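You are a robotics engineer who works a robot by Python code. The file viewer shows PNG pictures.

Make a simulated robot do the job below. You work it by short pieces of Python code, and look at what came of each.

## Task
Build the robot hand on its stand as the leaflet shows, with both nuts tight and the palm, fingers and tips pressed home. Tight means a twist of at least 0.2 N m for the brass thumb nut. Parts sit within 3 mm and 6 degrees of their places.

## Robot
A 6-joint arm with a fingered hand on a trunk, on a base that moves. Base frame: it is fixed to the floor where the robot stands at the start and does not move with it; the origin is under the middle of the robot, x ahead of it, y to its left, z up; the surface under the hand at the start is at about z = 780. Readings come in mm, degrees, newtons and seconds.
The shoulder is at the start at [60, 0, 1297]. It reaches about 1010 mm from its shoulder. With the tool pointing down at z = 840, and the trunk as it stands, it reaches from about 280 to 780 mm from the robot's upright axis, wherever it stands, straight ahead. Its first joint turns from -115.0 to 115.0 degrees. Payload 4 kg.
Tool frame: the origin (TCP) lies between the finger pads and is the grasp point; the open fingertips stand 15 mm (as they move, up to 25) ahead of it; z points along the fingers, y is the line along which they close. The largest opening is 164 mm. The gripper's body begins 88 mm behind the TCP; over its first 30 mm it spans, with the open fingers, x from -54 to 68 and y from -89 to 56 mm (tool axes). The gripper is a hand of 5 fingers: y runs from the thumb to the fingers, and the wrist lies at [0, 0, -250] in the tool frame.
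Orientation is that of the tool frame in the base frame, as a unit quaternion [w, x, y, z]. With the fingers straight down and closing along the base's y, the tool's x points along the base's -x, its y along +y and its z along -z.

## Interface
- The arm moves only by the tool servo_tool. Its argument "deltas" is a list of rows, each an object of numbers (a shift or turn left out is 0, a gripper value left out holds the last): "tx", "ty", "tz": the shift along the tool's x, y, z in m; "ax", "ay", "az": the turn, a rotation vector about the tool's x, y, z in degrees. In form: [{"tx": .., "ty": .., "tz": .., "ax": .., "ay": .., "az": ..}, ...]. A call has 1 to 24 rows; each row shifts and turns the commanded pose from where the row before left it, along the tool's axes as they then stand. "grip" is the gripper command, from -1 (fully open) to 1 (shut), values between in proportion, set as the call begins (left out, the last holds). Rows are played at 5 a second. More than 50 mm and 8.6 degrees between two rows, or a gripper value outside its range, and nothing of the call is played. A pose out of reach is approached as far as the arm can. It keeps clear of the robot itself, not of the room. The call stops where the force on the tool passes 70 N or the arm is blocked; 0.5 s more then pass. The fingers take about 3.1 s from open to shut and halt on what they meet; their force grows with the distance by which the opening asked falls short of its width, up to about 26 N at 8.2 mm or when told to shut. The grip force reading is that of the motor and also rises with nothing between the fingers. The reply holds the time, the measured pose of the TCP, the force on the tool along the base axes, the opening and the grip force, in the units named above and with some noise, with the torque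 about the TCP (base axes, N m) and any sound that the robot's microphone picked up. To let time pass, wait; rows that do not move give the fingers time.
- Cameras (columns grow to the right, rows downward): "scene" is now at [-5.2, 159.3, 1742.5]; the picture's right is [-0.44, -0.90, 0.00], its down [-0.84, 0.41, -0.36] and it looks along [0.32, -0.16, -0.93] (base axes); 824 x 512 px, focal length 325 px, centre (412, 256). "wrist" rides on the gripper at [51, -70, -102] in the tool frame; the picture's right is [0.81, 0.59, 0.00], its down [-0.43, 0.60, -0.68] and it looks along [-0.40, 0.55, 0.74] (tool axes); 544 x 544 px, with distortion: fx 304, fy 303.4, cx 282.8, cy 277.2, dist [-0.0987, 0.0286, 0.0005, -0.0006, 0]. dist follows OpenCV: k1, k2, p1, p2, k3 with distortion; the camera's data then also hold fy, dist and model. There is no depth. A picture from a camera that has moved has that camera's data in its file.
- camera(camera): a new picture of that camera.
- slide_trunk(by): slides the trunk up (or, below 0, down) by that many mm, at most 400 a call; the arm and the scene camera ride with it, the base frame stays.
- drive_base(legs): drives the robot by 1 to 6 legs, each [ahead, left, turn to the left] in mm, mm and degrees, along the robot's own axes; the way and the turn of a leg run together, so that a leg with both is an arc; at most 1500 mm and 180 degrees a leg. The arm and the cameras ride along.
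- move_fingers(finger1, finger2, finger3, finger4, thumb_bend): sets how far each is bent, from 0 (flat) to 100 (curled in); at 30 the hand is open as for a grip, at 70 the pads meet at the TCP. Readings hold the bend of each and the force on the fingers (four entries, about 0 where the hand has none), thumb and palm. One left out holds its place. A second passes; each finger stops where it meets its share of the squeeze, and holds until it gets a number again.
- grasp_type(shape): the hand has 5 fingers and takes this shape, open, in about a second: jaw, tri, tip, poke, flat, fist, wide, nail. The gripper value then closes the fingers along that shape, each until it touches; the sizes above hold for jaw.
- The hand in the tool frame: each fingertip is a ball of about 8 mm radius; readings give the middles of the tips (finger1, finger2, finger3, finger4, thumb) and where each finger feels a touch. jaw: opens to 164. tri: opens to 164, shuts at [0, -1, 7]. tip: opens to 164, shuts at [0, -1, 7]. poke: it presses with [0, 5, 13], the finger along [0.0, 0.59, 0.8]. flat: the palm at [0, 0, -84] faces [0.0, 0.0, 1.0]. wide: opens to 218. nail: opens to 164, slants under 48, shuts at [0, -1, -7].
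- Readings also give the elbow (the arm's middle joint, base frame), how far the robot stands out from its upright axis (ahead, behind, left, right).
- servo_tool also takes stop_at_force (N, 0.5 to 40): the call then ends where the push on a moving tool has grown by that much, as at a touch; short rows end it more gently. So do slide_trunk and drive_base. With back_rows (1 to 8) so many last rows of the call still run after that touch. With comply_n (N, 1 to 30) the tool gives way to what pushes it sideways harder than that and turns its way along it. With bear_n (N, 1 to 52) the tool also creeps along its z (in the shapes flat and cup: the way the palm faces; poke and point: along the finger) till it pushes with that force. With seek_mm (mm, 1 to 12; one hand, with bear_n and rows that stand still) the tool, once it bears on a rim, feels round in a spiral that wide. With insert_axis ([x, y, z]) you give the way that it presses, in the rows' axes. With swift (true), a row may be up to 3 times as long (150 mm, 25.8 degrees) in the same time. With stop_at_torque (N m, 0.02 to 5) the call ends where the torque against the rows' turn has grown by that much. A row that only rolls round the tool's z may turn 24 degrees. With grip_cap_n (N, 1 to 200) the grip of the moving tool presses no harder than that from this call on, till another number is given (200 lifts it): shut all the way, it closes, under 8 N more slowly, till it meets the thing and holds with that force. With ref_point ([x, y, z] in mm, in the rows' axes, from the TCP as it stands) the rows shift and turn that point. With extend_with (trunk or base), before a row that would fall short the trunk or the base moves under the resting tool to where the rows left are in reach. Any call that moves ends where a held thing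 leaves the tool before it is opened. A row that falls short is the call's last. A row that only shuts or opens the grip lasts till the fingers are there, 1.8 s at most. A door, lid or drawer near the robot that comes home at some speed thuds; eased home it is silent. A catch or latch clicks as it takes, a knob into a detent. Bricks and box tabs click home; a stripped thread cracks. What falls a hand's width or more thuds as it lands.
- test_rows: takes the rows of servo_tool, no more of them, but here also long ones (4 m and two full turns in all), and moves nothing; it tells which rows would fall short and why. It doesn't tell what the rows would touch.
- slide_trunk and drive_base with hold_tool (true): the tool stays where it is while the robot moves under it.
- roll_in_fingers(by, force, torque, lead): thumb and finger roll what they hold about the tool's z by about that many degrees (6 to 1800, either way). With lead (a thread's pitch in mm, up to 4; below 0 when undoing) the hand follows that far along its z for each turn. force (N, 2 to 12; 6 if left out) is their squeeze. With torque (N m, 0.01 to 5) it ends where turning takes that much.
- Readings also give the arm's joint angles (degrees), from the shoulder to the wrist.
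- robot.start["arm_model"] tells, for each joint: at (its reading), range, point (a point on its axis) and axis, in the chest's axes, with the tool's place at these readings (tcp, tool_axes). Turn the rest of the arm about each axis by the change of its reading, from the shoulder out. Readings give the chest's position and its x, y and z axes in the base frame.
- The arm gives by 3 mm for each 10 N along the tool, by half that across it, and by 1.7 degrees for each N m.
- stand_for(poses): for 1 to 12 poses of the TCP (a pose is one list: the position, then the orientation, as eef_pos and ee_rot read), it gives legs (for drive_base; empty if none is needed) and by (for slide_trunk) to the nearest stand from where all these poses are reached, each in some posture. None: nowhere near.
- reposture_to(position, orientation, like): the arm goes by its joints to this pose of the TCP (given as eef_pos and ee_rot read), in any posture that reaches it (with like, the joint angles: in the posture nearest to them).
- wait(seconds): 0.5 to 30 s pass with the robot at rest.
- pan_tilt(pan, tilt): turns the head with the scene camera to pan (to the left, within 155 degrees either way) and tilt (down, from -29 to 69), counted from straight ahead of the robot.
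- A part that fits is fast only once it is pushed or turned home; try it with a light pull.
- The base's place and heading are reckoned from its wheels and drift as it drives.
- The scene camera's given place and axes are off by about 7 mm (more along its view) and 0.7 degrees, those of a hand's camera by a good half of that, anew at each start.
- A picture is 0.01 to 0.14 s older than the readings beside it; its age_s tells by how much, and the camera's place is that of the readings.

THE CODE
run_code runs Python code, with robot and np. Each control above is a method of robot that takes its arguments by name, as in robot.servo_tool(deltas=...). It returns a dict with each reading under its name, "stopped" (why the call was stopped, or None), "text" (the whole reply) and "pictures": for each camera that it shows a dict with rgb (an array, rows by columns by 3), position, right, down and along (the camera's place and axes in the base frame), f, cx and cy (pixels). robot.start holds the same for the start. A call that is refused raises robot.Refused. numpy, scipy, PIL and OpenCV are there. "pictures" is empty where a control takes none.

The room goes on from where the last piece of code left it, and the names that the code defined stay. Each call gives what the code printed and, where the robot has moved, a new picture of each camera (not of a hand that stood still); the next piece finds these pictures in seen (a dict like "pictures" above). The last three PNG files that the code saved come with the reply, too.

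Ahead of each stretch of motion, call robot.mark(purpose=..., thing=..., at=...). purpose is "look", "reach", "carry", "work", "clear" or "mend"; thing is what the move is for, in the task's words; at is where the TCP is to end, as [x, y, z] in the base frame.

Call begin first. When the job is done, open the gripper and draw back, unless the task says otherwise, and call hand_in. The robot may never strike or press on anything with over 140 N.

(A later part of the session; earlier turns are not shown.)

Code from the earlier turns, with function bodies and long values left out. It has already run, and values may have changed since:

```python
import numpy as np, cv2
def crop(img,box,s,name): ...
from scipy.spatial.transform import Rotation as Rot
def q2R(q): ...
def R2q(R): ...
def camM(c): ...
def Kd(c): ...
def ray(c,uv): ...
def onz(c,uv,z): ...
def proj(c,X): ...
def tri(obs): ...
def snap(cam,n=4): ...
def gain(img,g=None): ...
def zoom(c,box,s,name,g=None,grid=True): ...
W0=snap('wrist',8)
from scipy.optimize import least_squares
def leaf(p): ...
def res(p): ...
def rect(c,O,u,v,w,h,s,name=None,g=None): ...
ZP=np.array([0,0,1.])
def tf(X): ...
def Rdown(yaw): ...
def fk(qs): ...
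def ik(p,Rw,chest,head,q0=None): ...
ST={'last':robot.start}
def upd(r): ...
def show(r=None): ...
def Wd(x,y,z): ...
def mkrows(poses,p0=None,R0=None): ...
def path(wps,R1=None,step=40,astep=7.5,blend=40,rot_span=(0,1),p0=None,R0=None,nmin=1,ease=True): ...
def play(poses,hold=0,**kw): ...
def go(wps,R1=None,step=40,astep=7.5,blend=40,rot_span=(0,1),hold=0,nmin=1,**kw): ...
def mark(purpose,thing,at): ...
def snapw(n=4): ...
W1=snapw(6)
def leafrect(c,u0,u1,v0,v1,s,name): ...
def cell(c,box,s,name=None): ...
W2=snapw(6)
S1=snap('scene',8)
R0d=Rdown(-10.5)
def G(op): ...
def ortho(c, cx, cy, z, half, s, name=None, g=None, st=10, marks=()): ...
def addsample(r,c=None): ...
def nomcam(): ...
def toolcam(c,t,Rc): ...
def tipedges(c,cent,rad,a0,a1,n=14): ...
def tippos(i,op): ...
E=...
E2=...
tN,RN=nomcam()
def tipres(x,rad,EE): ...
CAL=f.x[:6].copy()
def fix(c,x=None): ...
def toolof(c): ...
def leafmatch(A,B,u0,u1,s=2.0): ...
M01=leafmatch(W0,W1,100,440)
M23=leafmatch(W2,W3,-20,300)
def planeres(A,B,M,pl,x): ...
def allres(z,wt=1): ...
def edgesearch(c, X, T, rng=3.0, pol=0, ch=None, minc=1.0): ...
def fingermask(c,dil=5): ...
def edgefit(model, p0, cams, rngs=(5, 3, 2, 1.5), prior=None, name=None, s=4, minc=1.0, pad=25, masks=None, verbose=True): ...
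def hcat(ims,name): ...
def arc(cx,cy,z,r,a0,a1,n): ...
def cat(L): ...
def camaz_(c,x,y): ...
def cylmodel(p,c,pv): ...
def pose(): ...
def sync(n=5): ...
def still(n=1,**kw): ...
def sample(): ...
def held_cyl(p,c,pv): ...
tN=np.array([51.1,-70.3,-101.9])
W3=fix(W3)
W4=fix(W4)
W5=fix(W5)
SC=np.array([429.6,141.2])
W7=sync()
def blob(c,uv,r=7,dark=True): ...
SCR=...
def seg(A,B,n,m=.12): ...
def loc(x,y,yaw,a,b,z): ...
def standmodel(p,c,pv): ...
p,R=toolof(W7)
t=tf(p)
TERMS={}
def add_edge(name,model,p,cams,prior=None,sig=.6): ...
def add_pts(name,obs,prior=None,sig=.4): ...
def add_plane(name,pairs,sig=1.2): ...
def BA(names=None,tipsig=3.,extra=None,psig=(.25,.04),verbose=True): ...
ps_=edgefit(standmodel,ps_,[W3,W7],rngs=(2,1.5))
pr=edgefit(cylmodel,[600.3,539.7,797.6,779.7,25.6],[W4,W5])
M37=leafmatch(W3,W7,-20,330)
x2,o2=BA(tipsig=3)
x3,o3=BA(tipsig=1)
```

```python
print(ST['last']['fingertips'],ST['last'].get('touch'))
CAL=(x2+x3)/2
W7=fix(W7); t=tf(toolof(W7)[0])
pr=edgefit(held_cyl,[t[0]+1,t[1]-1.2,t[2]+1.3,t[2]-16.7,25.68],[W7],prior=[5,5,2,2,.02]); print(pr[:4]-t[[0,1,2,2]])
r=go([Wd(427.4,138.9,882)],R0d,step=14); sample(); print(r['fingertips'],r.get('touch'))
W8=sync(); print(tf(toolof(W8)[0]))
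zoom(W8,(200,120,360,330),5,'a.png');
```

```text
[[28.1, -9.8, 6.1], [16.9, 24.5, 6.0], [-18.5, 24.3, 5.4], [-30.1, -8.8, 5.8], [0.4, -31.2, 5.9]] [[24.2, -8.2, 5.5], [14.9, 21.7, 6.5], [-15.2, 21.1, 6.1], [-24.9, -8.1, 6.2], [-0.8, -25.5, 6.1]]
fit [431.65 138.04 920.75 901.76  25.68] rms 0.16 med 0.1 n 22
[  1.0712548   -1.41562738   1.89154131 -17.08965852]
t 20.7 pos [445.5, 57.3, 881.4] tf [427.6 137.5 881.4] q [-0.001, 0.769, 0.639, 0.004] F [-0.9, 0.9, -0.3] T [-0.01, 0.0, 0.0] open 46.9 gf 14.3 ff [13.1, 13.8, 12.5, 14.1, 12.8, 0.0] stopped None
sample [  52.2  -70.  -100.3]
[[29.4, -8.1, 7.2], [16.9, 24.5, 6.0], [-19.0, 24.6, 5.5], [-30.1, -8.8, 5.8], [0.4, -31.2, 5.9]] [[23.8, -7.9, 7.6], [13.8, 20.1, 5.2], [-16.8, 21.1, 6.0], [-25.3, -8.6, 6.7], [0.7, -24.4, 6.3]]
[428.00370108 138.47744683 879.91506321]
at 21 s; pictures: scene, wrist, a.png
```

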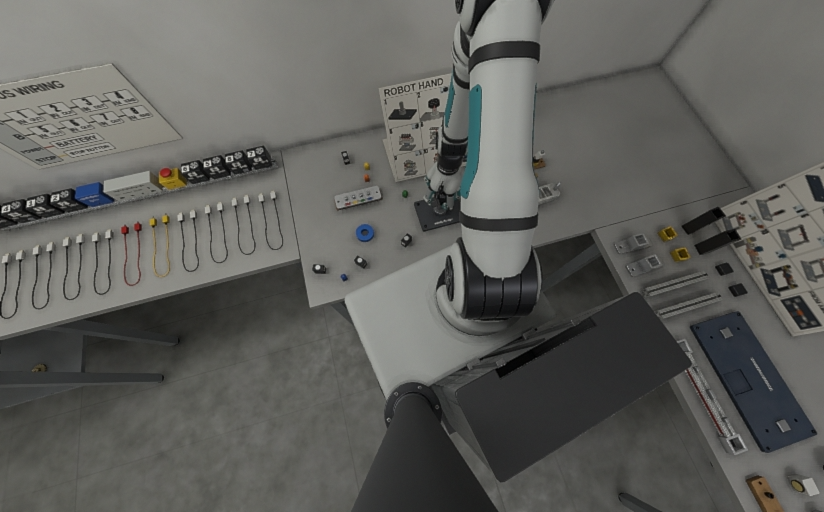

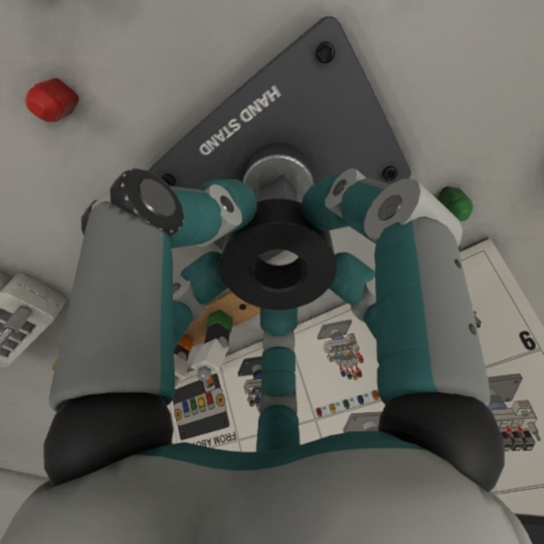

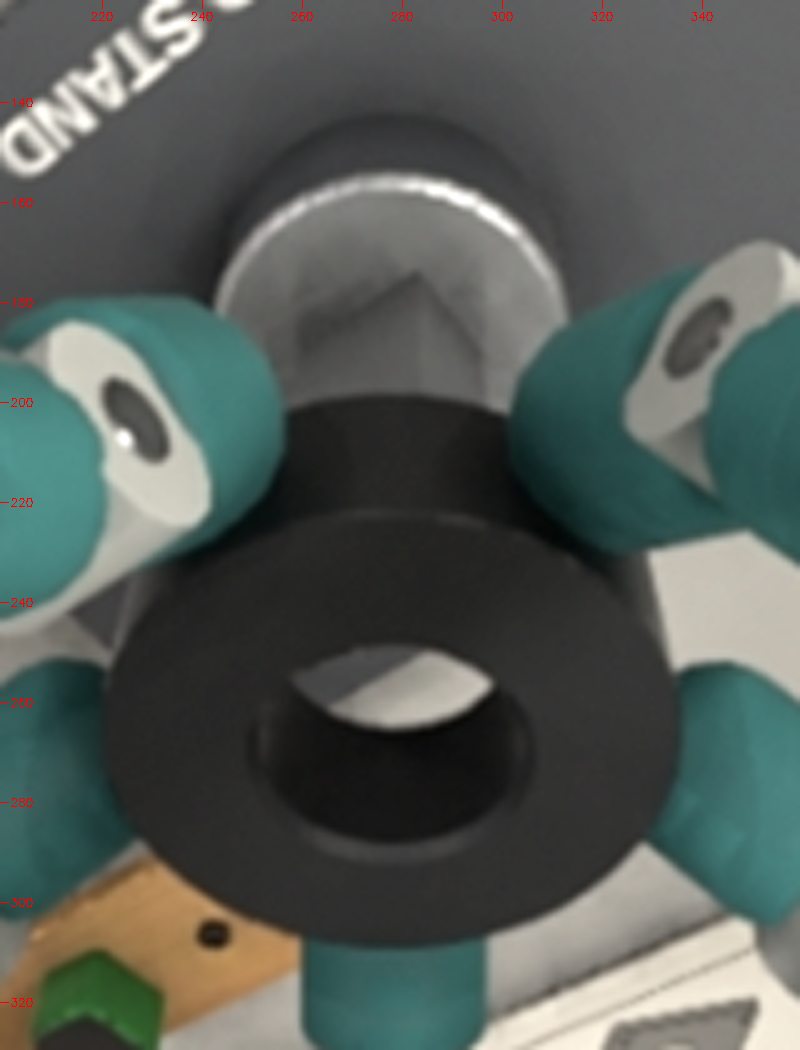

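```python
W3=fix(W3)
def standmodel(p,c,pv):
    x,y,yaw,zb,rb,zt,a,b=p; az=camaz_(c,pv[0],pv[1]); P=lambda i,j,z:loc(x,y,yaw,i*a/2,j*b/2,z)
    h=c['position'][2]
    if h>1050: L=[arc(x,y,zb,rb,az-120,az+120,40),seg(P(1,1,zt),P(1,-1,zt),8),seg(P(1,-1,zt),P(0,-1,zt),4),seg(P(-1,1,zt),P(-1,0,zt),4),seg(P(1,1,zb),P(-1,1,zb),6)]
    elif h>1000: L=[arc(x,y,zb,rb,az-125,az+125,40),seg(P(1,1,zb),P(-1,1,zb),6),seg(P(-1,1,zb),P(-1,-1,zb),6),seg(P(1,1,zb),P(1,1,zt),10),seg(P(-1,-1,zb),P(-1,-1,zt),10),seg(P(1,1,zt),P(1,0,zt),4),seg(P(-1,-1,zt),P(0,-1,zt),4)]
    else: L=[arc(x,y,zb,rb,az-75,az+75,30),seg(P(1,1,zb),P(-1,1,zb),6),seg(P(-1,1,zb),P(-1,-1,zb),6)]
    return cat(L)
ps_=edgefit(standmodel,(o2['stand']+o3['stand'])/2,[W3,W7,W8],rngs=(3,2,1.5),name='a.png'); add_edge('stand',standmodel,ps_,[W3,W7,W8])
SCR['FL'].append((W8,blob(W8,(324,52),14))); SCR['BL'].append((W8,blob(W8,(390,173),9)))
for k,o in SCR.items(): add_pts(k,o)
# held ring: centre known in the tool frame from the fingertips
def inhand(c):
    t=tf(toolof(c)[0]); return t
pr=edgefit(held_cyl,np.r_[inhand(W8)[[0,1,2,2]]+[1,-1.4,1.9,-17],25.68],[W8],prior=[5,5,2,2,.02]); print(pr[:4]-inhand(W8)[[0,1,2,2]])
t8=inhand(W8)
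add_edge('held',held_cyl,pr,[W8],prior=lambda q:[(q[0]-t8[0]+.3)/.3,(q[1]-t8[1]+.6)/.3,(q[4]-25.68)/.1,(q[2]-q[3]-18.4)/.5])
x2,o2=BA(tipsig=3); x3,o3=BA(tipsig=1.5)
```

```text
fit [4.2793e+02 1.3710e+02 1.4000e-01 8.0542e+02 2.2400e+01 8.5433e+02
 1.4350e+01 1.8450e+01] rms 0.46 med 0.28 n 166
fit [429.3  137.02 881.66 862.88  25.68] rms 0.09 med 0.08 n 24
[  1.29186589  -1.45488495   1.74553878 -17.03305831]
CAL [ 2.02 -1.25 -1.01 -0.35  0.26 -0.22  9.58] sd [0.44 0.4  0.76 0.09 0.1  0.1 ] tip rms 1.02
  stand [4.2689e+02 1.3805e+02 6.1000e-01 8.0680e+02 2.2360e+01 8.5592e+02
 1.4160e+01 1.8200e+01] rms 0.44
  ring [598.31 539.27 797.94 779.63  25.68] rms 0.22
  FL [383.81 200.57 787.  ] rms 0.51
  BL [468.57 201.01 787.8 ] rms 0.56
  leaf0 [ -0.19   1.05 -19.72] rms 0.16
  leaf1 [ -0.18   1.05 -17.64] rms 0.25
  held [427.78 137.89 882.62 864.3   25.66] rms 0.17
  pose corr [0.17 0.48 0.47 0.03 0.05 0.02]
CAL [ 1.51 -0.34 -0.35 -0.33  0.25 -0.25  9.43] sd [0.33 0.34 0.55 0.09 0.1  0.09] tip rms 0.62
  stand [4.2765e+02 1.3753e+02 5.8000e-01 8.0618e+02 2.2360e+01 8.5531e+02
 1.4170e+01 1.8190e+01] rms 0.44
  ring [599.11 538.73 797.26 778.98  25.68] rms 0.21
  FL [384.58 200.04 786.41] rms 0.52
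  BL [469.36 200.5  787.11] rms 0.63
  leaf0 [ -0.19   1.05 -20.31] rms 0.17
  leaf1 [ -0.18   1.05 -16.8 ] rms 0.25
  held [427.99 137.82 882.65 864.87  25.6 ] rms 0.4
  pose corr [0.17 0.83 0.53 0.04 0.07 0.02]
at 21 s; pictures: a.png
```

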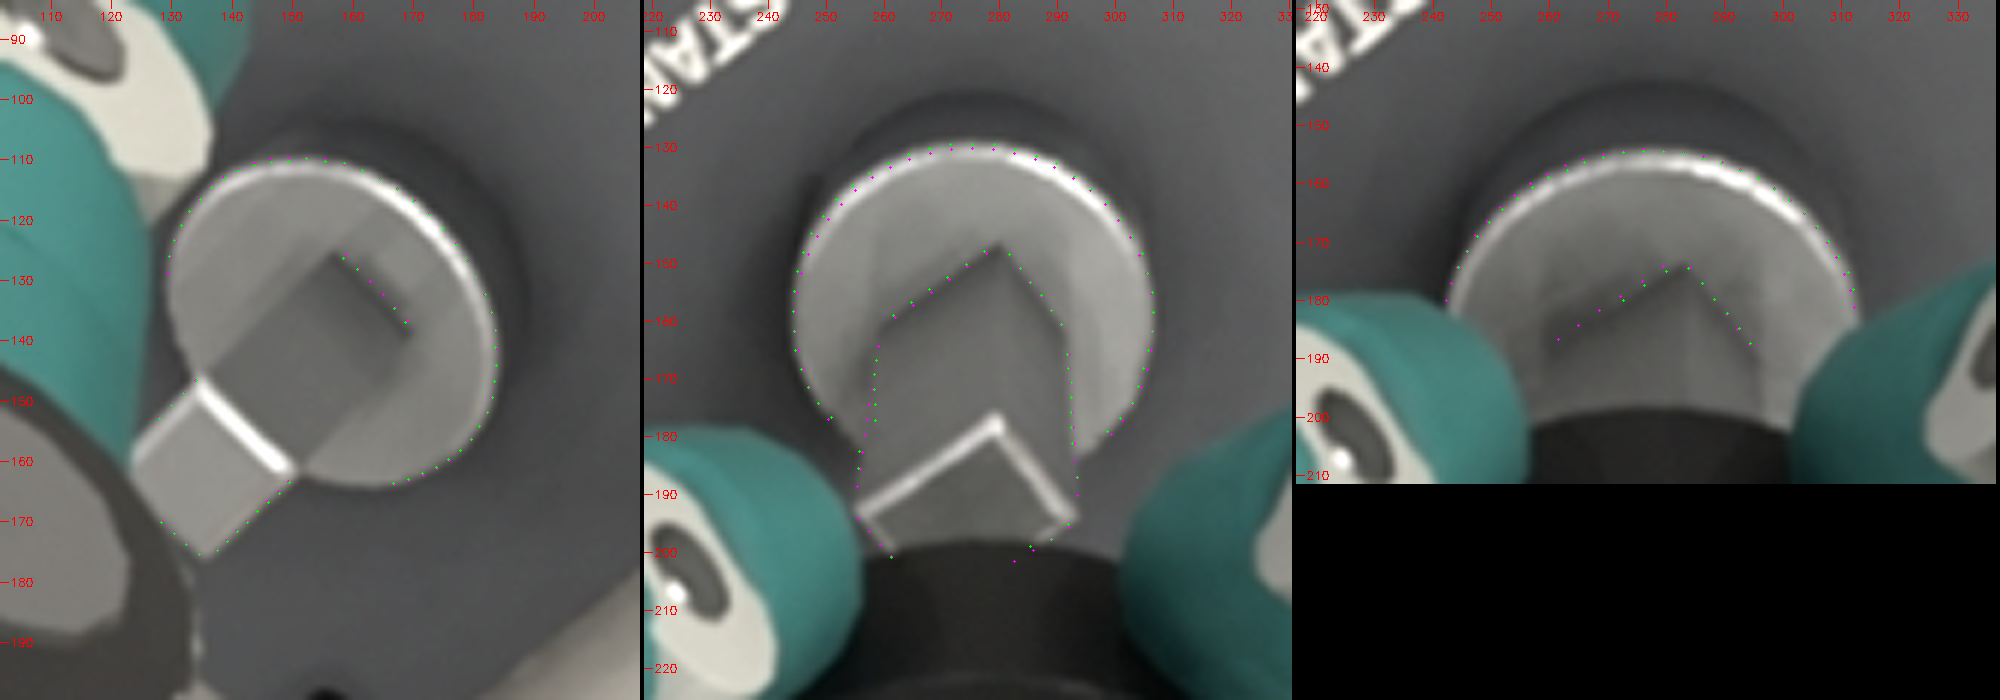

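```python
CAL=(x2+x3)/2
def rel(d,step=10,hold=0,**kw):
    p,R=pose(); d=Wd(*d); n=max(1,int(np.ceil(np.linalg.norm(d)/step)))
    r=play([(p+d*(i+1)/n,R) for i in range(n)],hold,**kw); show(r); print('   tool',tf(pose()[0]).round(1),[l for l in r['text'].split('\n') if l.split(':')[0] not in KNOWN]); return r
KNOWN={'time','eef_pos','ee_rot','ft_force','torque','opening','gripper_force','shape','bend','finger forces','fingertips','touch','joint angles','elbow',"joints allow a turn about the tool's z of",'trunk travel left (down, up)','robot x, y, heading','stands out','chest position','chest axes','head pan, tilt'}
p,R=pose()
r=play([(p+Wd(-.6,0,-4),R)]+[(p+Wd(-.6,0,-4-7*i),R) for i in range(1,9)],stop_at_force=5); show(r); print(tf(pose()[0]))
```

```text
t 21.8 pos [443.1, 57.7, 876.2] tf [425.2 137.5 876.2] q [-0.001, 0.769, 0.639, 0.004] F [-0.2, 3.1, 0.7] T [0.03, -0.01, 0.0] open 47.1 gf 14.0 ff [13.6, 14.4, 11.8, 12.9, 14.0, 0.1] stopped stopped in row 3: the force on the tool changed by as much as was asked; the commanded pose now lies on the row's line, as far along as the tool got
[426.04576181 138.41975462 876.13036365]
at 22 s; pictures: scene, wrist
```

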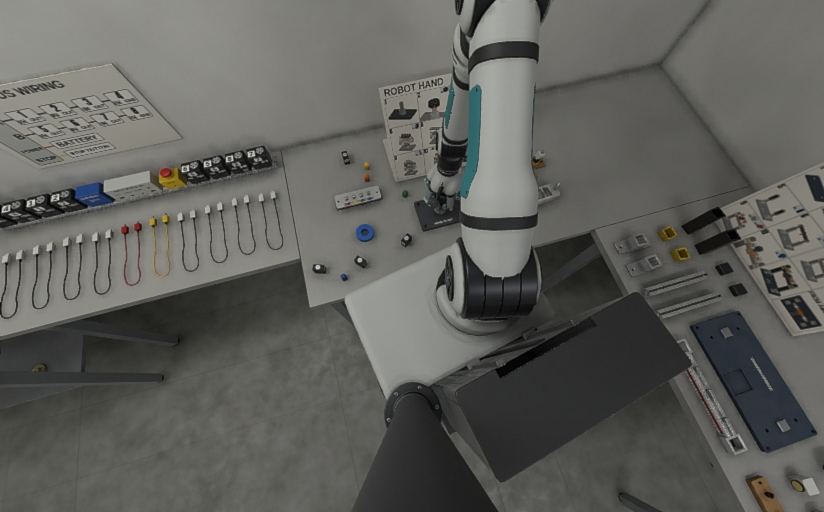

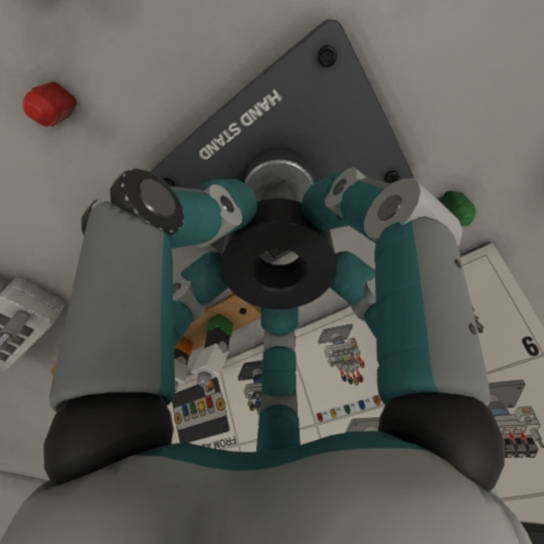

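```python
W9=sync(); print(ST['last']['text'])
zoom(W9,(215,150,345,320),6,'a.png',g=3.0);
```

```text
time: 21.8
eef_pos: [443.1, 57.7, 876.2]
ee_rot: [-0.001, 0.769, 0.639, 0.004]
ft_force: [-0.2, 3.1, 0.7]
torque: [0.03, -0.01, 0.0]
opening: 47.1
gripper_force: 14.0
shape: jaw
bend: [59.0, 59.0, 59.0, 59.0, 58.0]
finger forces: [13.6, 14.4, 11.8, 12.9, 14.0, 0.1]
fingertips: [[29.4, -8.1, 7.2], [18.1, 24.4, 5.9], [-18.3, 25.0, 5.6], [-30.1, -8.8, 5.8], [0.4, -31.2, 5.9]]
touch: [[23.5, -7.6, 7.4], [14.5, 20.9, 5.7], [-16.0, 20.6, 6.4], [-25.1, -8.2, 5.9], [0.1, -26.0, 6.2]]
joint angles: [23.8, 45.0, 0.0, 125.3, 3.0, 9.5, -16.1]
elbow: [345.7, 98.2, 1517.9]
joints allow a turn about the tool's z of: [190.0, -160.0]
trunk travel left (down, up): [-825.0, 165.0]
robot x, y, heading: [27.5, 209.8, 0.1]
stands out: [482.0, 321.0, 308.0, 308.0]
chest position: [31.9, 210.6, 1296.9]
chest axes: [[1.0, 0.001, -0.0012], [-0.001, 1.0, -0.0003], [0.0012, 0.0003, 1.0]]
head pan, tilt: [-26.0, 68.8]
stopped in row 3: the force on the tool changed by as much as was asked; the commanded pose now lies on the row's line, as far along as the tool got
at 22 s; pictures: a.png
```

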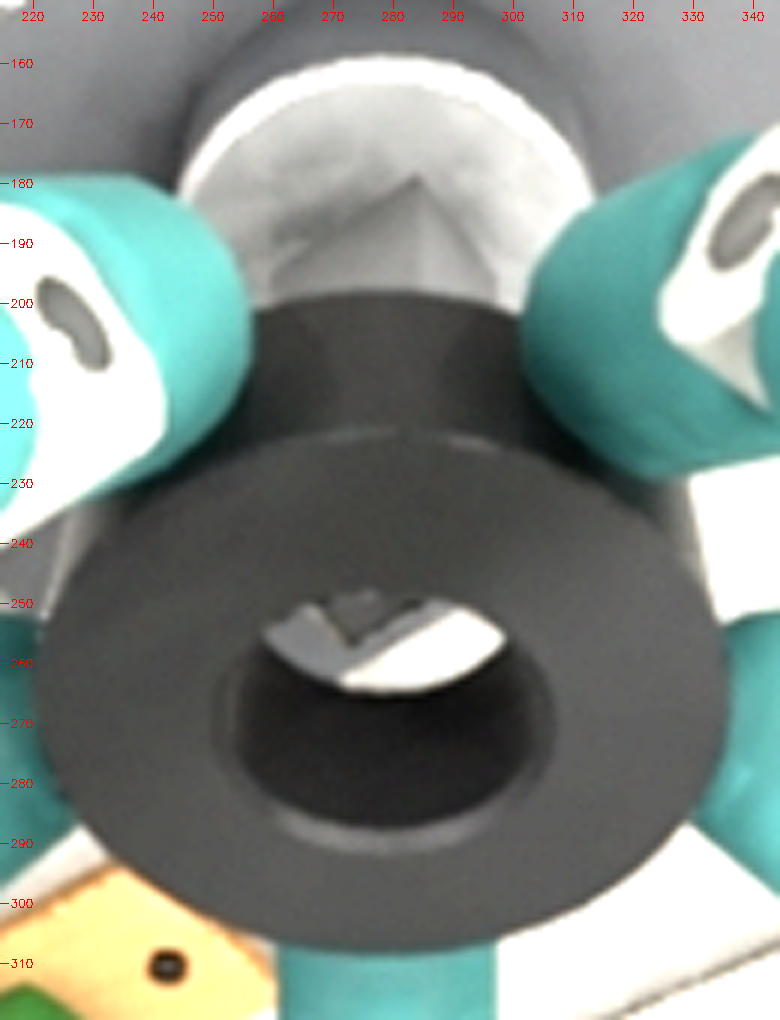

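```python
t=inhand(W9); print(t)
pr=edgefit(held_cyl,np.r_[t[[0,1,2,2]]+[0,-.6,2.5,-16],25.68],[W9],prior=[5,5,2,2,.02])
for z in (856,858,860): print(z,tf(onz(W9,(273.5,257.3),z)).round(1), 'near corner at boss',tf(onz(W9,(284,178.7),z-49)).round(1))
print('hole far bottom edge',tf(onz(W9,(278,264.6),pr[3]+1)).round(1), 'near top',tf(onz(W9,(278,247.5),pr[2])).round(1),'far top inner',tf(onz(W9,(278,287.3),pr[2]-1)).round(1))
print([tf(onz(W9,uv,pr[2]-1)).round(1) for uv in[(253.8,268),(302.5,268)]])
```

```text
[426.04576181 138.41975462 876.13036365]
fit [426.45 137.71 878.41 860.09  25.68] rms 0.24 med 0.08 n 23
856 [433.6 129.2 856. ] near corner at boss [420.3 146.3 807. ]
858 [432.4 130.2 858. ] near corner at boss [419.5 146.8 809. ]
860 [431.1 131.2 860. ] near corner at boss [418.8 147.3 811. ]
hole far bottom edge [435.6 130.7 861.1] near top [416.1 145.1 878.4] far top inner [435.7 130.7 877.4]
[array([419.6, 129.2, 877.4]), array([432.3, 146.6, 877.4])]
at 22 s; pictures: none, as the robot has not moved
```

```python
p,R=pose()
r=play([(p+Wd(-.2,.8,-1),R)]+[(p+Wd(-.2,.8,-1-6.6*i),R) for i in range(1,9)],stop_at_force=9); show(r); print(tf(pose()[0]))
```

```text
t 24.8 pos [443.7, 58.8, 828.6] tf [425.6 138.7 828.6] q [0.0, 0.769, 0.639, 0.004] F [-1.2, 3.8, -0.4] T [-0.02, -0.01, -0.05] open 46.7 gf 13.6 ff [14.0, 14.6, 12.0, 13.7, 13.6, 0.0] stopped stopped in row 9: the force on the tool changed by as much as was asked; the commanded pose now lies on the row's line, as far along as the tool got
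[427.92759596 140.06276899 829.76109059]
at 25 s; pictures: scene, wrist
```

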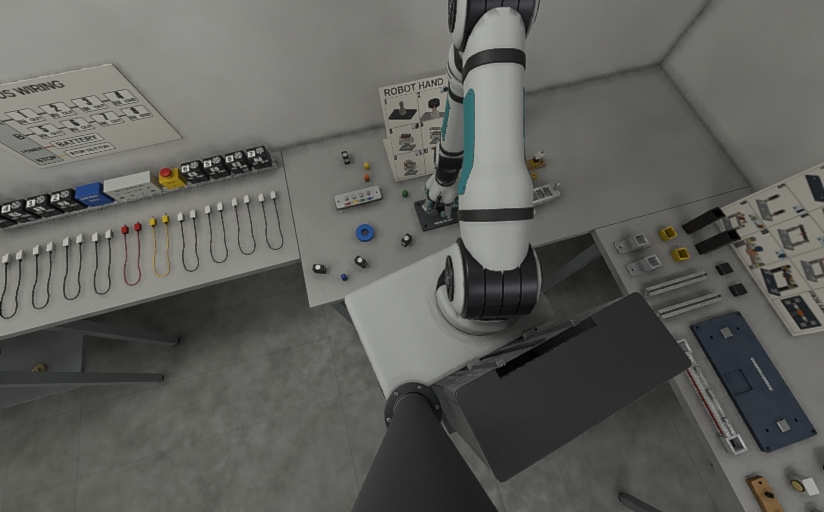

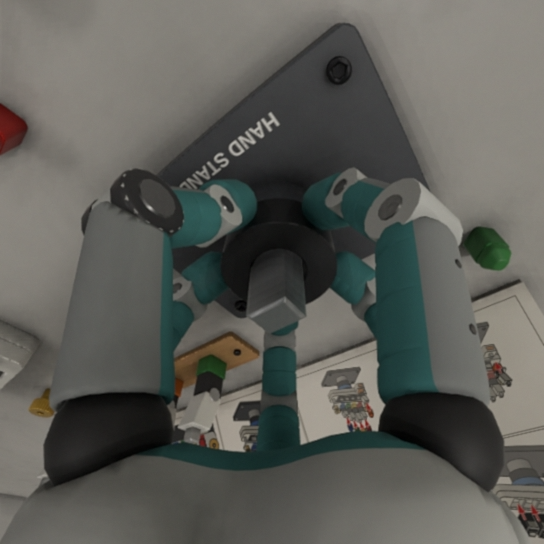

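```python
W10=sync(); print(ST['last']['text'])
print('FL',[tf(onz(c,blob(c,uv,r_),790)).round(1) for c,uv,r_ in[(fix(W3),(176,31),11),(fix(W7),(317,41),13),(fix(W8),(324,52),14),(W9,(327,56),14),(W10,(338,69),17)]])
for c in (W3,W7,W8,W9,W10):
    p,R=toolof(c); print(tf(p).round(1),Rot.from_matrix(R0d.T@R).as_rotvec(degrees=True).round(2))
t=inhand(W10)
pr=edgefit(held_cyl,np.r_[t[[0,1,2,2]]+[0,-.6,2.5,-16],25.68],[W10],prior=[5,5,2,2,.02])
zoom(W10,(205,160,355,350),6,'a.png',g=2.5);
```

```text
time: 24.8
eef_pos: [443.7, 58.8, 828.6]
ee_rot: [0.0, 0.769, 0.639, 0.004]
ft_force: [-1.2, 3.8, -0.4]
torque: [-0.02, -0.01, -0.05]
opening: 46.7
gripper_force: 13.6
shape: jaw
bend: [59.0, 59.0, 59.0, 59.0, 58.0]
finger forces: [14.0, 14.6, 12.0, 13.7, 13.6, 0.0]
fingertips: [[29.4, -8.1, 7.2], [18.1, 24.4, 5.9], [-18.3, 25.0, 5.6], [-29.4, -7.8, 7.2], [-0.8, -30.1, 6.5]]
touch: [[23.8, -7.6, 7.2], [14.3, 21.1, 4.9], [-14.7, 20.8, 5.6], [-25.6, -6.3, 6.5], [1.0, -25.1, 6.3]]
joint angles: [23.5, 52.9, 0.0, 121.5, 4.6, 5.4, -17.6]
elbow: [370.5, 89.7, 1478.8]
joints allow a turn about the tool's z of: [190.0, -160.0]
trunk travel left (down, up): [-825.0, 165.0]
robot x, y, heading: [27.5, 209.8, 0.1]
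stands out: [483.0, 321.0, 308.0, 308.0]
chest position: [31.9, 210.7, 1296.8]
chest axes: [[1.0, 0.0009, -0.0013], [-0.0009, 1.0, -0.0004], [0.0013, 0.0004, 1.0]]
head pan, tilt: [-26.0, 68.8]
stopped in row 9: the force on the tool changed by as much as was asked; the commanded pose now lies on the row's line, as far along as the tool got
FL [array([385.2, 201.2, 790. ]), array([383.2, 200.2, 790. ]), array([383.9, 199.9, 790. ]), array([383.4, 199.9, 790. ]), array([385.2, 200.1, 790. ])]
[493.  216.1 959.6] [-0.17  0.04  0.11]
[430.6 139.5 918.9] [-0.22 -0.21 -0.42]
[428.  138.5 879.9] [-0.25  0.34  0.08]
[426.  138.4 876.1] [-0.26  0.45  0.07]
[427.9 140.1 829.8] [-0.33  0.27  0.07]
fit [428.36 139.58 831.97 813.87  25.68] rms 0.43 med 0.11 n 23
at 25 s; pictures: a.png
```

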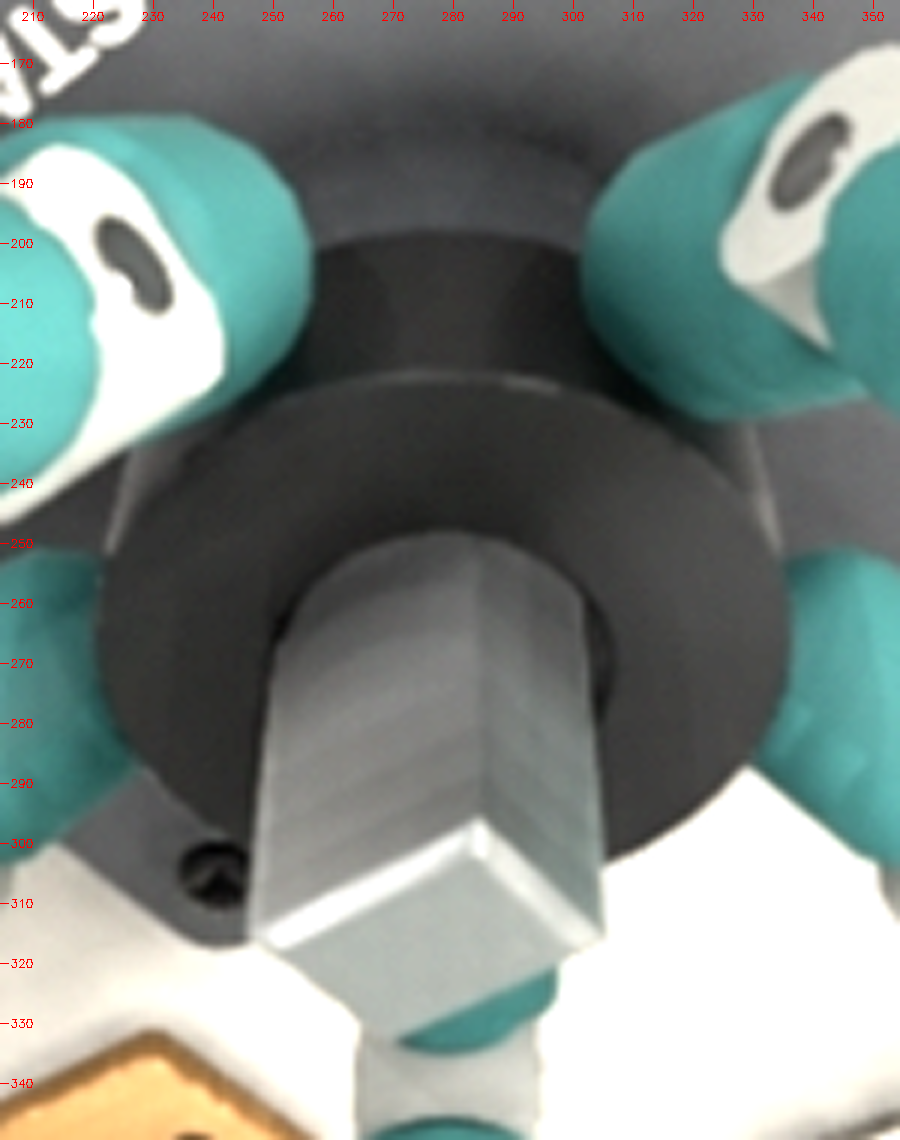

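```python
S2=snap('scene',8)
# S1: after the drive, hand at the leaflet
zoom(S1,(295,140,455,290),6,'a.png')
S1b=None
print(S1['position'],S2['position'])
zoom(S2,(410,140,580,250),6,'b.png')
print('green',tf(onz(fix(W7),(434,180),790)),'red',tf(onz(fix(W7),(80,80),790)))
print('rack screw',tri([(fix(W3),blob(W3,(164.5,251),5)),(fix(W8),blob(W8,(242,306.5),5)),(W10,blob(W10,(237,352),6))]))
```

```text
[  25.9  371.3 1742.4] [  25.6  371.1 1742.8]
green [518.15670446 231.99407096 790.        ] red [307.20356869  60.68588698 790.        ]
rack screw (array([513.84367292, -65.8280303 , 784.04353522]), [array([-0.5,  0.1]), array([0.6, 0.7]), array([-0., -1.])])
at 25 s; pictures: a.png, b.png
```

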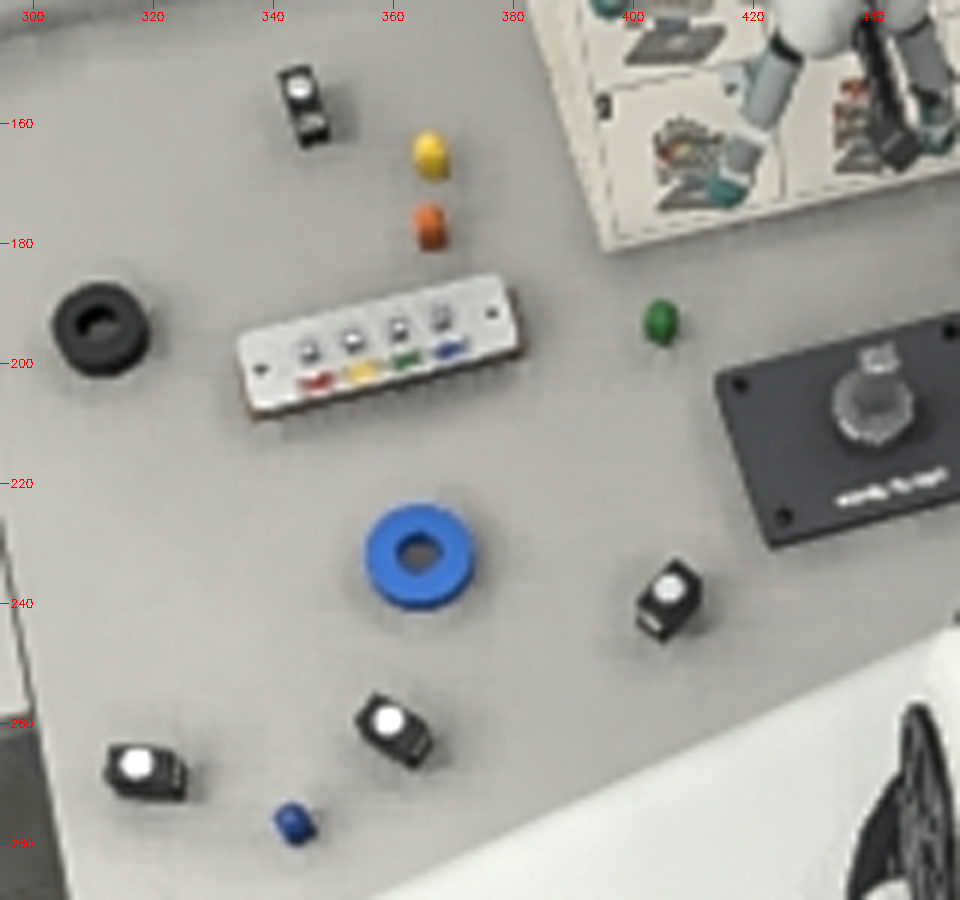

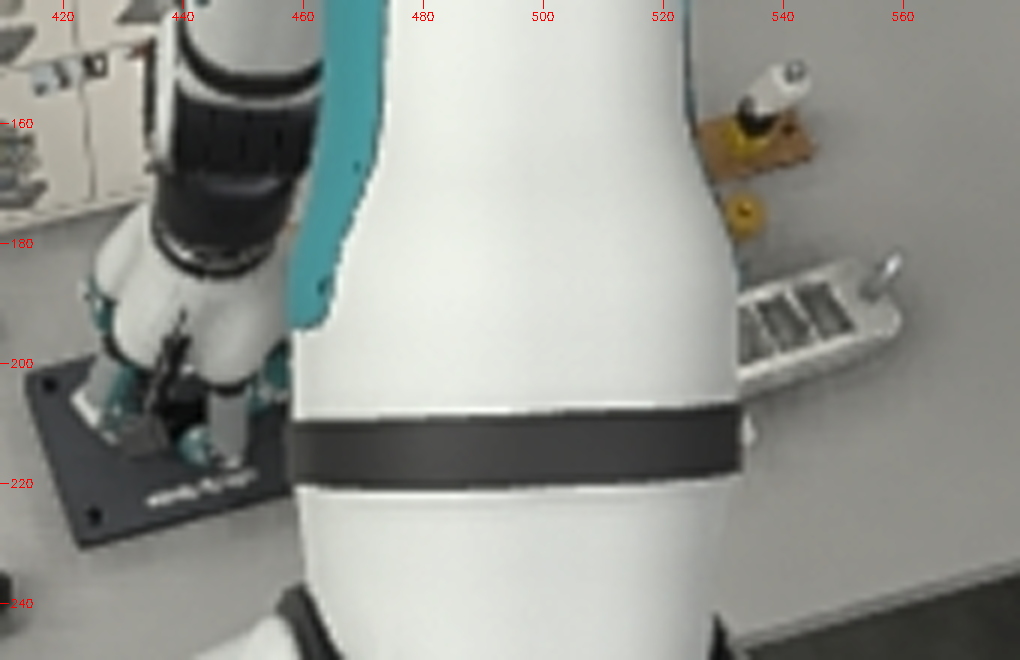

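```python
kp=[((424.7,225.2),(384,200.2,790)),((417.6,203.3),(468.5,200.5,790)),((452.5,194.3),(469,76.5,790)),((310.8,193.0),(599,539,798)),((404.2,192.7),(518,232,790))]
def sfix(c,x):
    d=dict(c); M=camM(c); d['position']=np.array(c['position'])+M@x[:3]; M2=M@Rot.from_rotvec(np.radians(x[3:])).as_matrix(); d['right'],d['down'],d['along']=M2.T; return d
g=least_squares(lambda x:np.r_[np.concatenate([proj(sfix(S1,x),Wd(*X))-uv for uv,X in kp])/.4,x[:3]/7,x[3:]/.7],np.zeros(6)); SX=g.x; print(SX.round(2),g.fun[:10].round(1))
S1f=sfix(S1,SX)
for k,(uv,z) in {'blue':((364,231.3),796),'m1':((344,153.7),815),'m2':((405.7,237),815),'m3':((358.8,249),815),'m4':((317,256.3),815),'ty':((366,164.8),792),'to':((366,176.8),792),'tb':((343.3,256.3),792),'covL':((337.6,200.6),800),'covR':((376,191.3),800)}.items(): print(k,tf(onz(S1f,uv,z)).round(0))
S2f=sfix(S2,SX); print('nut2',tf(onz(S2f,(533,175),805)).round(0))
# commanded-pose tracking
LOG=[]
CMD={'p':Wd(425.9,139.0,829.0),'R':R0d.copy(),'var':1.0}
def measured():
    c=robot.camera(camera='wrist')['pictures']['wrist']; pc,Rc=toolof(c); r=ST['last']; pe=np.array(r['eef_pos']);Re=q2R(r['ee_rot'])
    return (pc+pe)/2,Rot.from_matrix([Rc,Re]).mean().as_matrix(),pc,pe
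def pose(): return CMD['p'].copy(),CMD['R'].copy()
def play(poses,hold=0,**kw):
    rows=mkrows(poses)+[dict(tx=0.) for i in range(hold)]
    r=None
    while rows:
        r=upd(robot.servo_tool(deltas=rows[:24],**kw)); rows=rows[24:]
        if r['stopped']: break
    pm,Rm,pc,pe=measured()
    special=any(k in kw for k in('bear_n','comply_n','seek_mm'))
    if special: CMD['p'],CMD['R']=pm,Rm
    elif r['stopped'] and poses:
        V=np.array([CMD['p']]+[p for p,R in poses]); best=None
        for i in range(len(V)-1):
            d=V[i+1]-V[i]; t=np.clip(np.dot(pm-V[i],d)/(d@d+1e-9),0,1); q=V[i]+t*d; e=np.linalg.norm(q-pm)
            if best is None or e<best[0]: best=(e,q,poses[i][1])
        CMD['p'],CMD['R']=best[1],best[2]
    elif poses: CMD['p'],CMD['R']=poses[-1][0].copy(),poses[-1][1].copy()
    LOG.append((CMD['p'].copy(),CMD['R'].copy(),pc,pe,Rm,r))
    return r
def show(r=None):
    r=r or ST['last']; pm,Rm,pc,pe=measured()
    ex=[l for l in r['text'].split('\n') if l.split(':')[0] not in KNOWN]
    print('t',r['time'],'cmd',tf(CMD['p']).round(1),'cam-cmd',tf(pc-CMD['p']).round(1),'eef-cmd',tf(pe-CMD['p']).round(1),'rot',Rot.from_matrix(CMD['R'].T@Rm).as_rotvec(degrees=True).round(2),'\n   F',tf(np.array(r['ft_force'])).round(1),'T',tf(np.array(r['torque'])).round(2),'open',r['opening'],'gf',r['gripper_force'],'ff',r['finger forces'],'J',r['joint angles'],ex)
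def rel(d,step=10,hold=0,**kw):
    p,R=pose(); d=Wd(*d); n=max(1,int(np.ceil(np.linalg.norm(d)/step)))
    r=play([(p+d*(i+1)/n,R) for i in range(n)],hold,**kw); show(r); return r
def still(n=1,**kw):
    r=play([],n,**kw); show(r); return r
BLU=onz(S1f,(364,231.3),796)
mark('clear','black ring',CMD['p']+ZP*60)
still(1,grip=G(72))
p,R=pose(); hv=BLU.copy(); hv[2]=865
mark('reach','blue ring',[BLU[0],BLU[1],795])
go([p+ZP*75,Wd(425,300,905),hv],R0d,blend=45,grip=G(105))
W11=sync()
zoom(W11,(190,90,370,270),5,'a.png');
```

```text
[  4.62   5.3  -11.53  -0.8    0.13   0.24] [ 0.2 -0.4 -0.1 -0.3  0.3  0.2 -1.2 -0.1  1.   0.8]
blue [413. 396. 796.]
m1 [712. 397. 815.]
m2 [349. 274. 815.]
m3 [349. 424. 815.]
m4 [360. 553. 815.]
ty [663. 333. 792.]
to [615. 344. 792.]
tb [348. 478. 792.]
covL [544. 456. 800.]
covR [544. 325. 800.]
nut2 [ 459. -208.  805.]
t 26.1 cmd [425.9 139.  829. ] cam-cmd [2.4 0.3 0.1] eef-cmd [ 1.4 -0.6  0.8] rot [-0.3   0.38  0.04] 
   F [-0.1 -0.2  0.1] T [-0.05  0.   -0.02] open 72.5 gf 0.0 ff [0.0, 0.1, 0.0, 0.0, 0.0, 0.1] J [23.6, 53.0, 0.0, 121.4, 4.7, 5.4, -17.7] ['mean force: [-0.54, 1.64, 0.57]']
t 28.7 cmd [412.7 396.3 865. ] cam-cmd [ 1.3 -0.7  1.8] eef-cmd [ 2.1 -0.2  1.4] rot [-0.31  0.29  0.15] 
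   F [-0.8 -1.1 -0.8] T [-0.02 -0.04  0.01] open 104.2 gf 0.1 ff [0.0, 0.0, 0.1, 0.0, 0.0, 0.0] J [-14.6, 47.4, 0.0, 122.0, 0.9, 10.1, 24.2] []
at 29 s; pictures: scene, wrist, a.png
```

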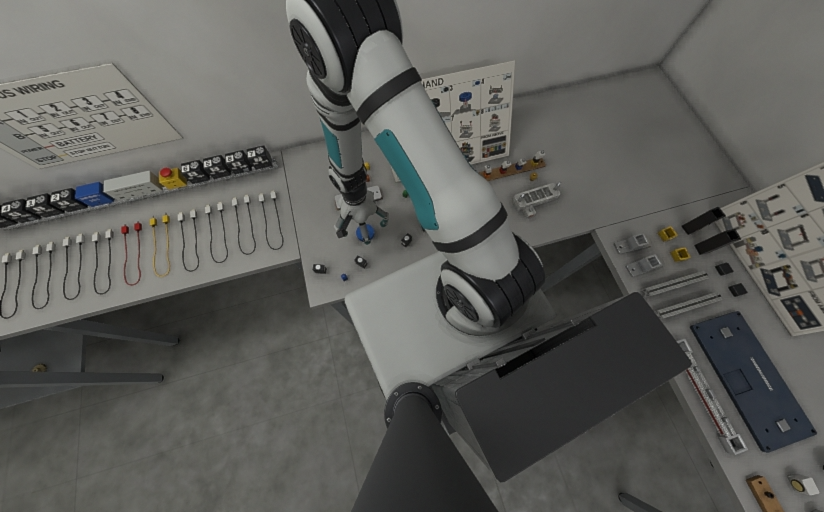

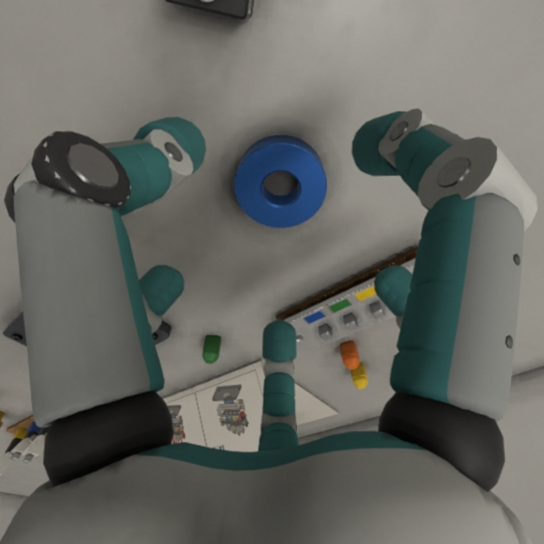

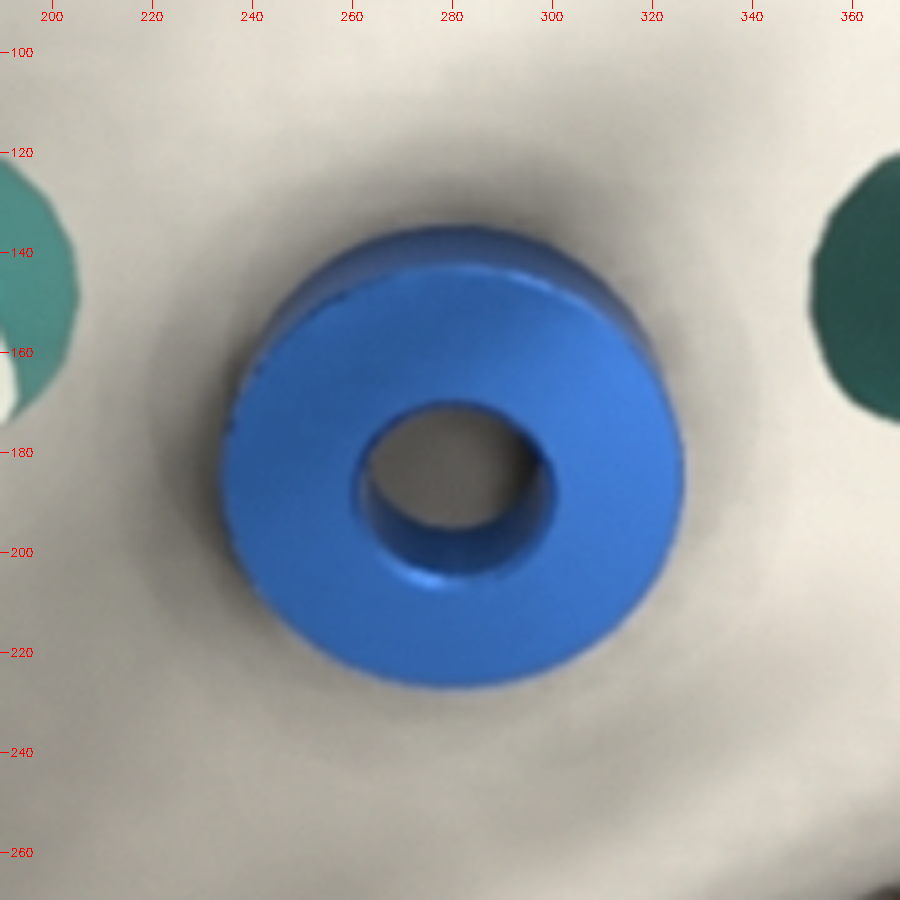

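```python
def camfrom(c,p,R,x=None):
    d=dict(c); M=R@RN; d['raw0']=c.get('raw0') or c.get('raw') or {k:np.array(c[k]) for k in('position','right','down','along')}
    d['raw']={'position':p+R@tN,'right':M[:,0],'down':M[:,1],'along':M[:,2]}; return fix(d,x)
def fuse(k=.55):
    pm,Rm,pc,pe=measured(); CMD['p']=CMD['p']+k*(pm-CMD['p'])
    CMD['R']=CMD['R']@Rot.from_rotvec(k*Rot.from_matrix(CMD['R'].T@Rm).as_rotvec()).as_matrix()
def sync(n=5,k=.55):
    if k: fuse(k)
    c=camfrom(snapw(n),*pose()); c['read']=ST['last']; return c
W11=sync(k=.75)
pb=edgefit(cylmodel,[413,396,794,779.5,27],[W11],name='a.png',prior=[10,10,5,.05,5])
# thumb joints: side face at tool x=+10
ct=toolcam(W11,tN+CAL[:3],RN@Rot.from_rotvec(np.radians(CAL[3:])).as_matrix())
def onx(uv,x):
    r=ray(ct,uv)[0]; return (ct['position']+r*(x-ct['position'][0])/r[0]).round(0)
for op,kn,ds in[(164,(97,166),(111,85)),(115,(82,164),(163,141)),(104,(91,165),(176,152)),(84,(111,172),(191,169)),(49,(151,192),(223,200))]:
    print(op,'knuckle',onx(kn,12),'distal',onx(ds,9.5))
print('base',onx((110,440),12))
```

```text
fit [413.56 396.87 793.87 779.5   28.75] rms 0.11 med 0.08 n 65
164 knuckle [ 12. -74. -49.] distal [ 10. -85. -16.]
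115 knuckle [ 12. -75. -51.] distal [ 10. -68. -17.]
104 knuckle [ 12. -74. -50.] distal [ 10. -63. -16.]
84 knuckle [ 12. -71. -47.] distal [  9. -57. -16.]
49 knuckle [ 12. -63. -43.] distal [ 10. -43. -15.]
base [ 12. -51. -90.]
at 29 s; pictures: a.png
```

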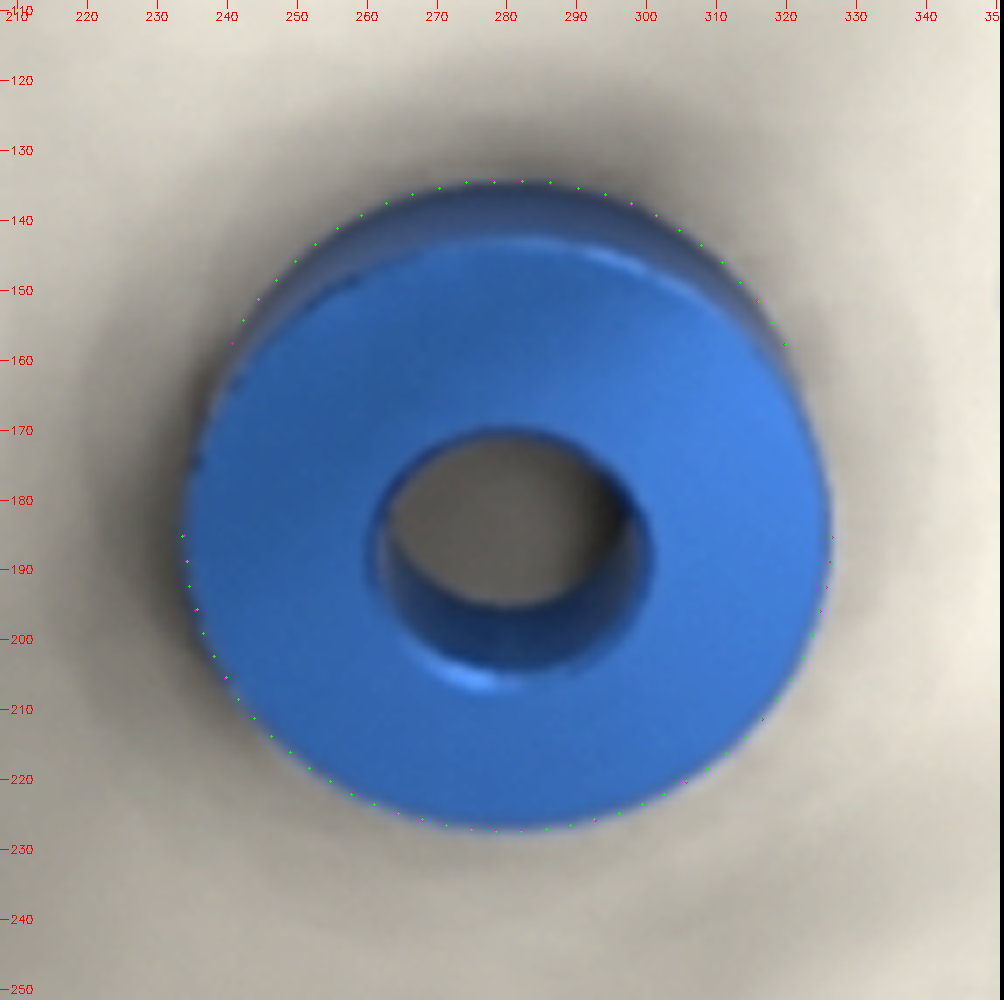

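```python
def RY(a): return Rdown(-10.5+a)
p,R=pose()
go([Wd(pb[0],pb[1],825),Wd(pb[0],pb[1],795.8)],RY(20),step=16,blend=15,rot_span=(0,.6),grip=G(74))
r=still(1,grip=1,grip_cap_n=12); print(r['fingertips'],r['touch'])
W12=sync()
```

```text
t 30.4 cmd [413.6 396.9 795.8] cam-cmd [ 0.3  2.  -0.5] eef-cmd [-0.7  0.  -1.5] rot [ 0.11 -0.02  0.24] 
   F [ 0.1 -0.1  1.6] T [ 0.01 -0.04 -0.01] open 72.8 gf 0.0 ff [0.0, 1.3, 0.1, 0.1, 0.0, 0.0] J [-14.9, 59.1, 0.0, 115.3, 0.8, 5.6, 4.8] []
t 31.5 cmd [413.6 396.9 795.8] cam-cmd [ 0.3  2.1 -0.1] eef-cmd [-0.6  0.1 -1.2] rot [ 0.21 -0.01  0.25] 
   F [0.7 0.4 2. ] T [ 0.07 -0.05  0.01] open 54.5 gf 0.7 ff [0.6, 3.0, 1.0, 1.2, 0.7, 0.0] J [-14.9, 59.0, 0.0, 115.3, 1.0, 5.7, 4.6] ['mean force: [-0.16, -0.12, 1.7]']
[[32.3, -11.4, 6.2], [20.9, 29.2, 7.1], [-22.0, 29.0, 5.6], [-33.1, -11.0, 7.3], [-0.2, -35.5, 6.8]] [[27.3, -7.8, 5.9], [18.4, 27.2, 11.6], [-17.4, 23.9, 5.3], [-27.4, -9.2, 6.3], [-0.6, -28.6, 6.6]]
at 31 s; pictures: scene, wrist
```

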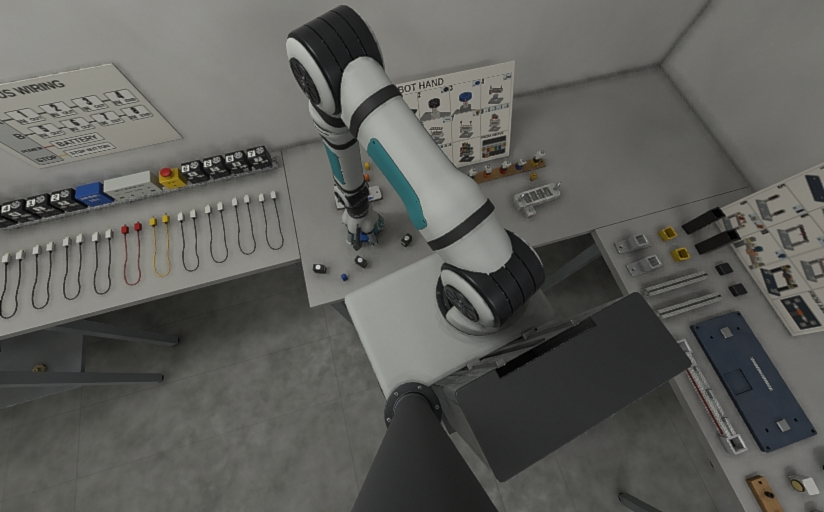

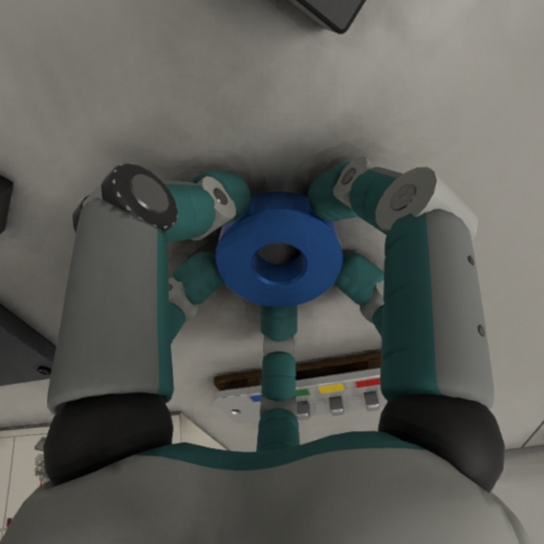

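```python
r=still(2)
p,R=pose()
mark('carry','blue ring',Wd(426,138.6,846))
r=go([p+ZP*100,Wd(426,138.6,915),Wd(426,138.6,886)],RY(0),blend=45,step=36); print(r['fingertips'],r['touch'])
W13=sync()
zoom(W13,(200,120,360,330),5,'a.png');
```

```text
t 32.7 cmd [413.5 397.5 795.4] cam-cmd [0.3 0.9 0.1] eef-cmd [ 0.5  0.1 -0.1] rot [-0.02 -0.03  0.11] 
   F [ 0.8 -0.3  1. ] T [ 0.03 -0.03 -0.01] open 54.2 gf 12.0 ff [9.8, 12.0, 10.1, 10.7, 9.9, 0.1] J [-14.8, 59.1, 0.0, 115.3, 1.1, 5.6, 4.5] ['mean force: [0.45, 0.34, 1.09]']
t 36.2 cmd [426.  138.6 886. ] cam-cmd [1.5 0.6 0.3] eef-cmd [ 0.3 -0.4 -0.1] rot [ 0.07  0.02 -0.4 ] 
   F [-0.8 -0.3 -0.2] T [ 0.01 -0.02  0.  ] open 53.9 gf 11.9 ff [9.5, 11.2, 10.3, 9.8, 10.5, 0.1] J [23.6, 43.4, 0.0, 125.6, -0.1, 10.9, -13.3] []
[[31.8, -10.0, 6.0], [19.3, 28.4, 5.7], [-21.4, 28.4, 6.4], [-32.1, -11.1, 5.8], [0.6, -31.5, 5.5]] [[27.3, -8.3, 6.0], [17.6, 24.5, 6.5], [-17.2, 25.4, 5.6], [-27.3, -9.7, 6.5], [0.6, -26.5, 6.4]]
at 36 s; pictures: scene, wrist, a.png
```

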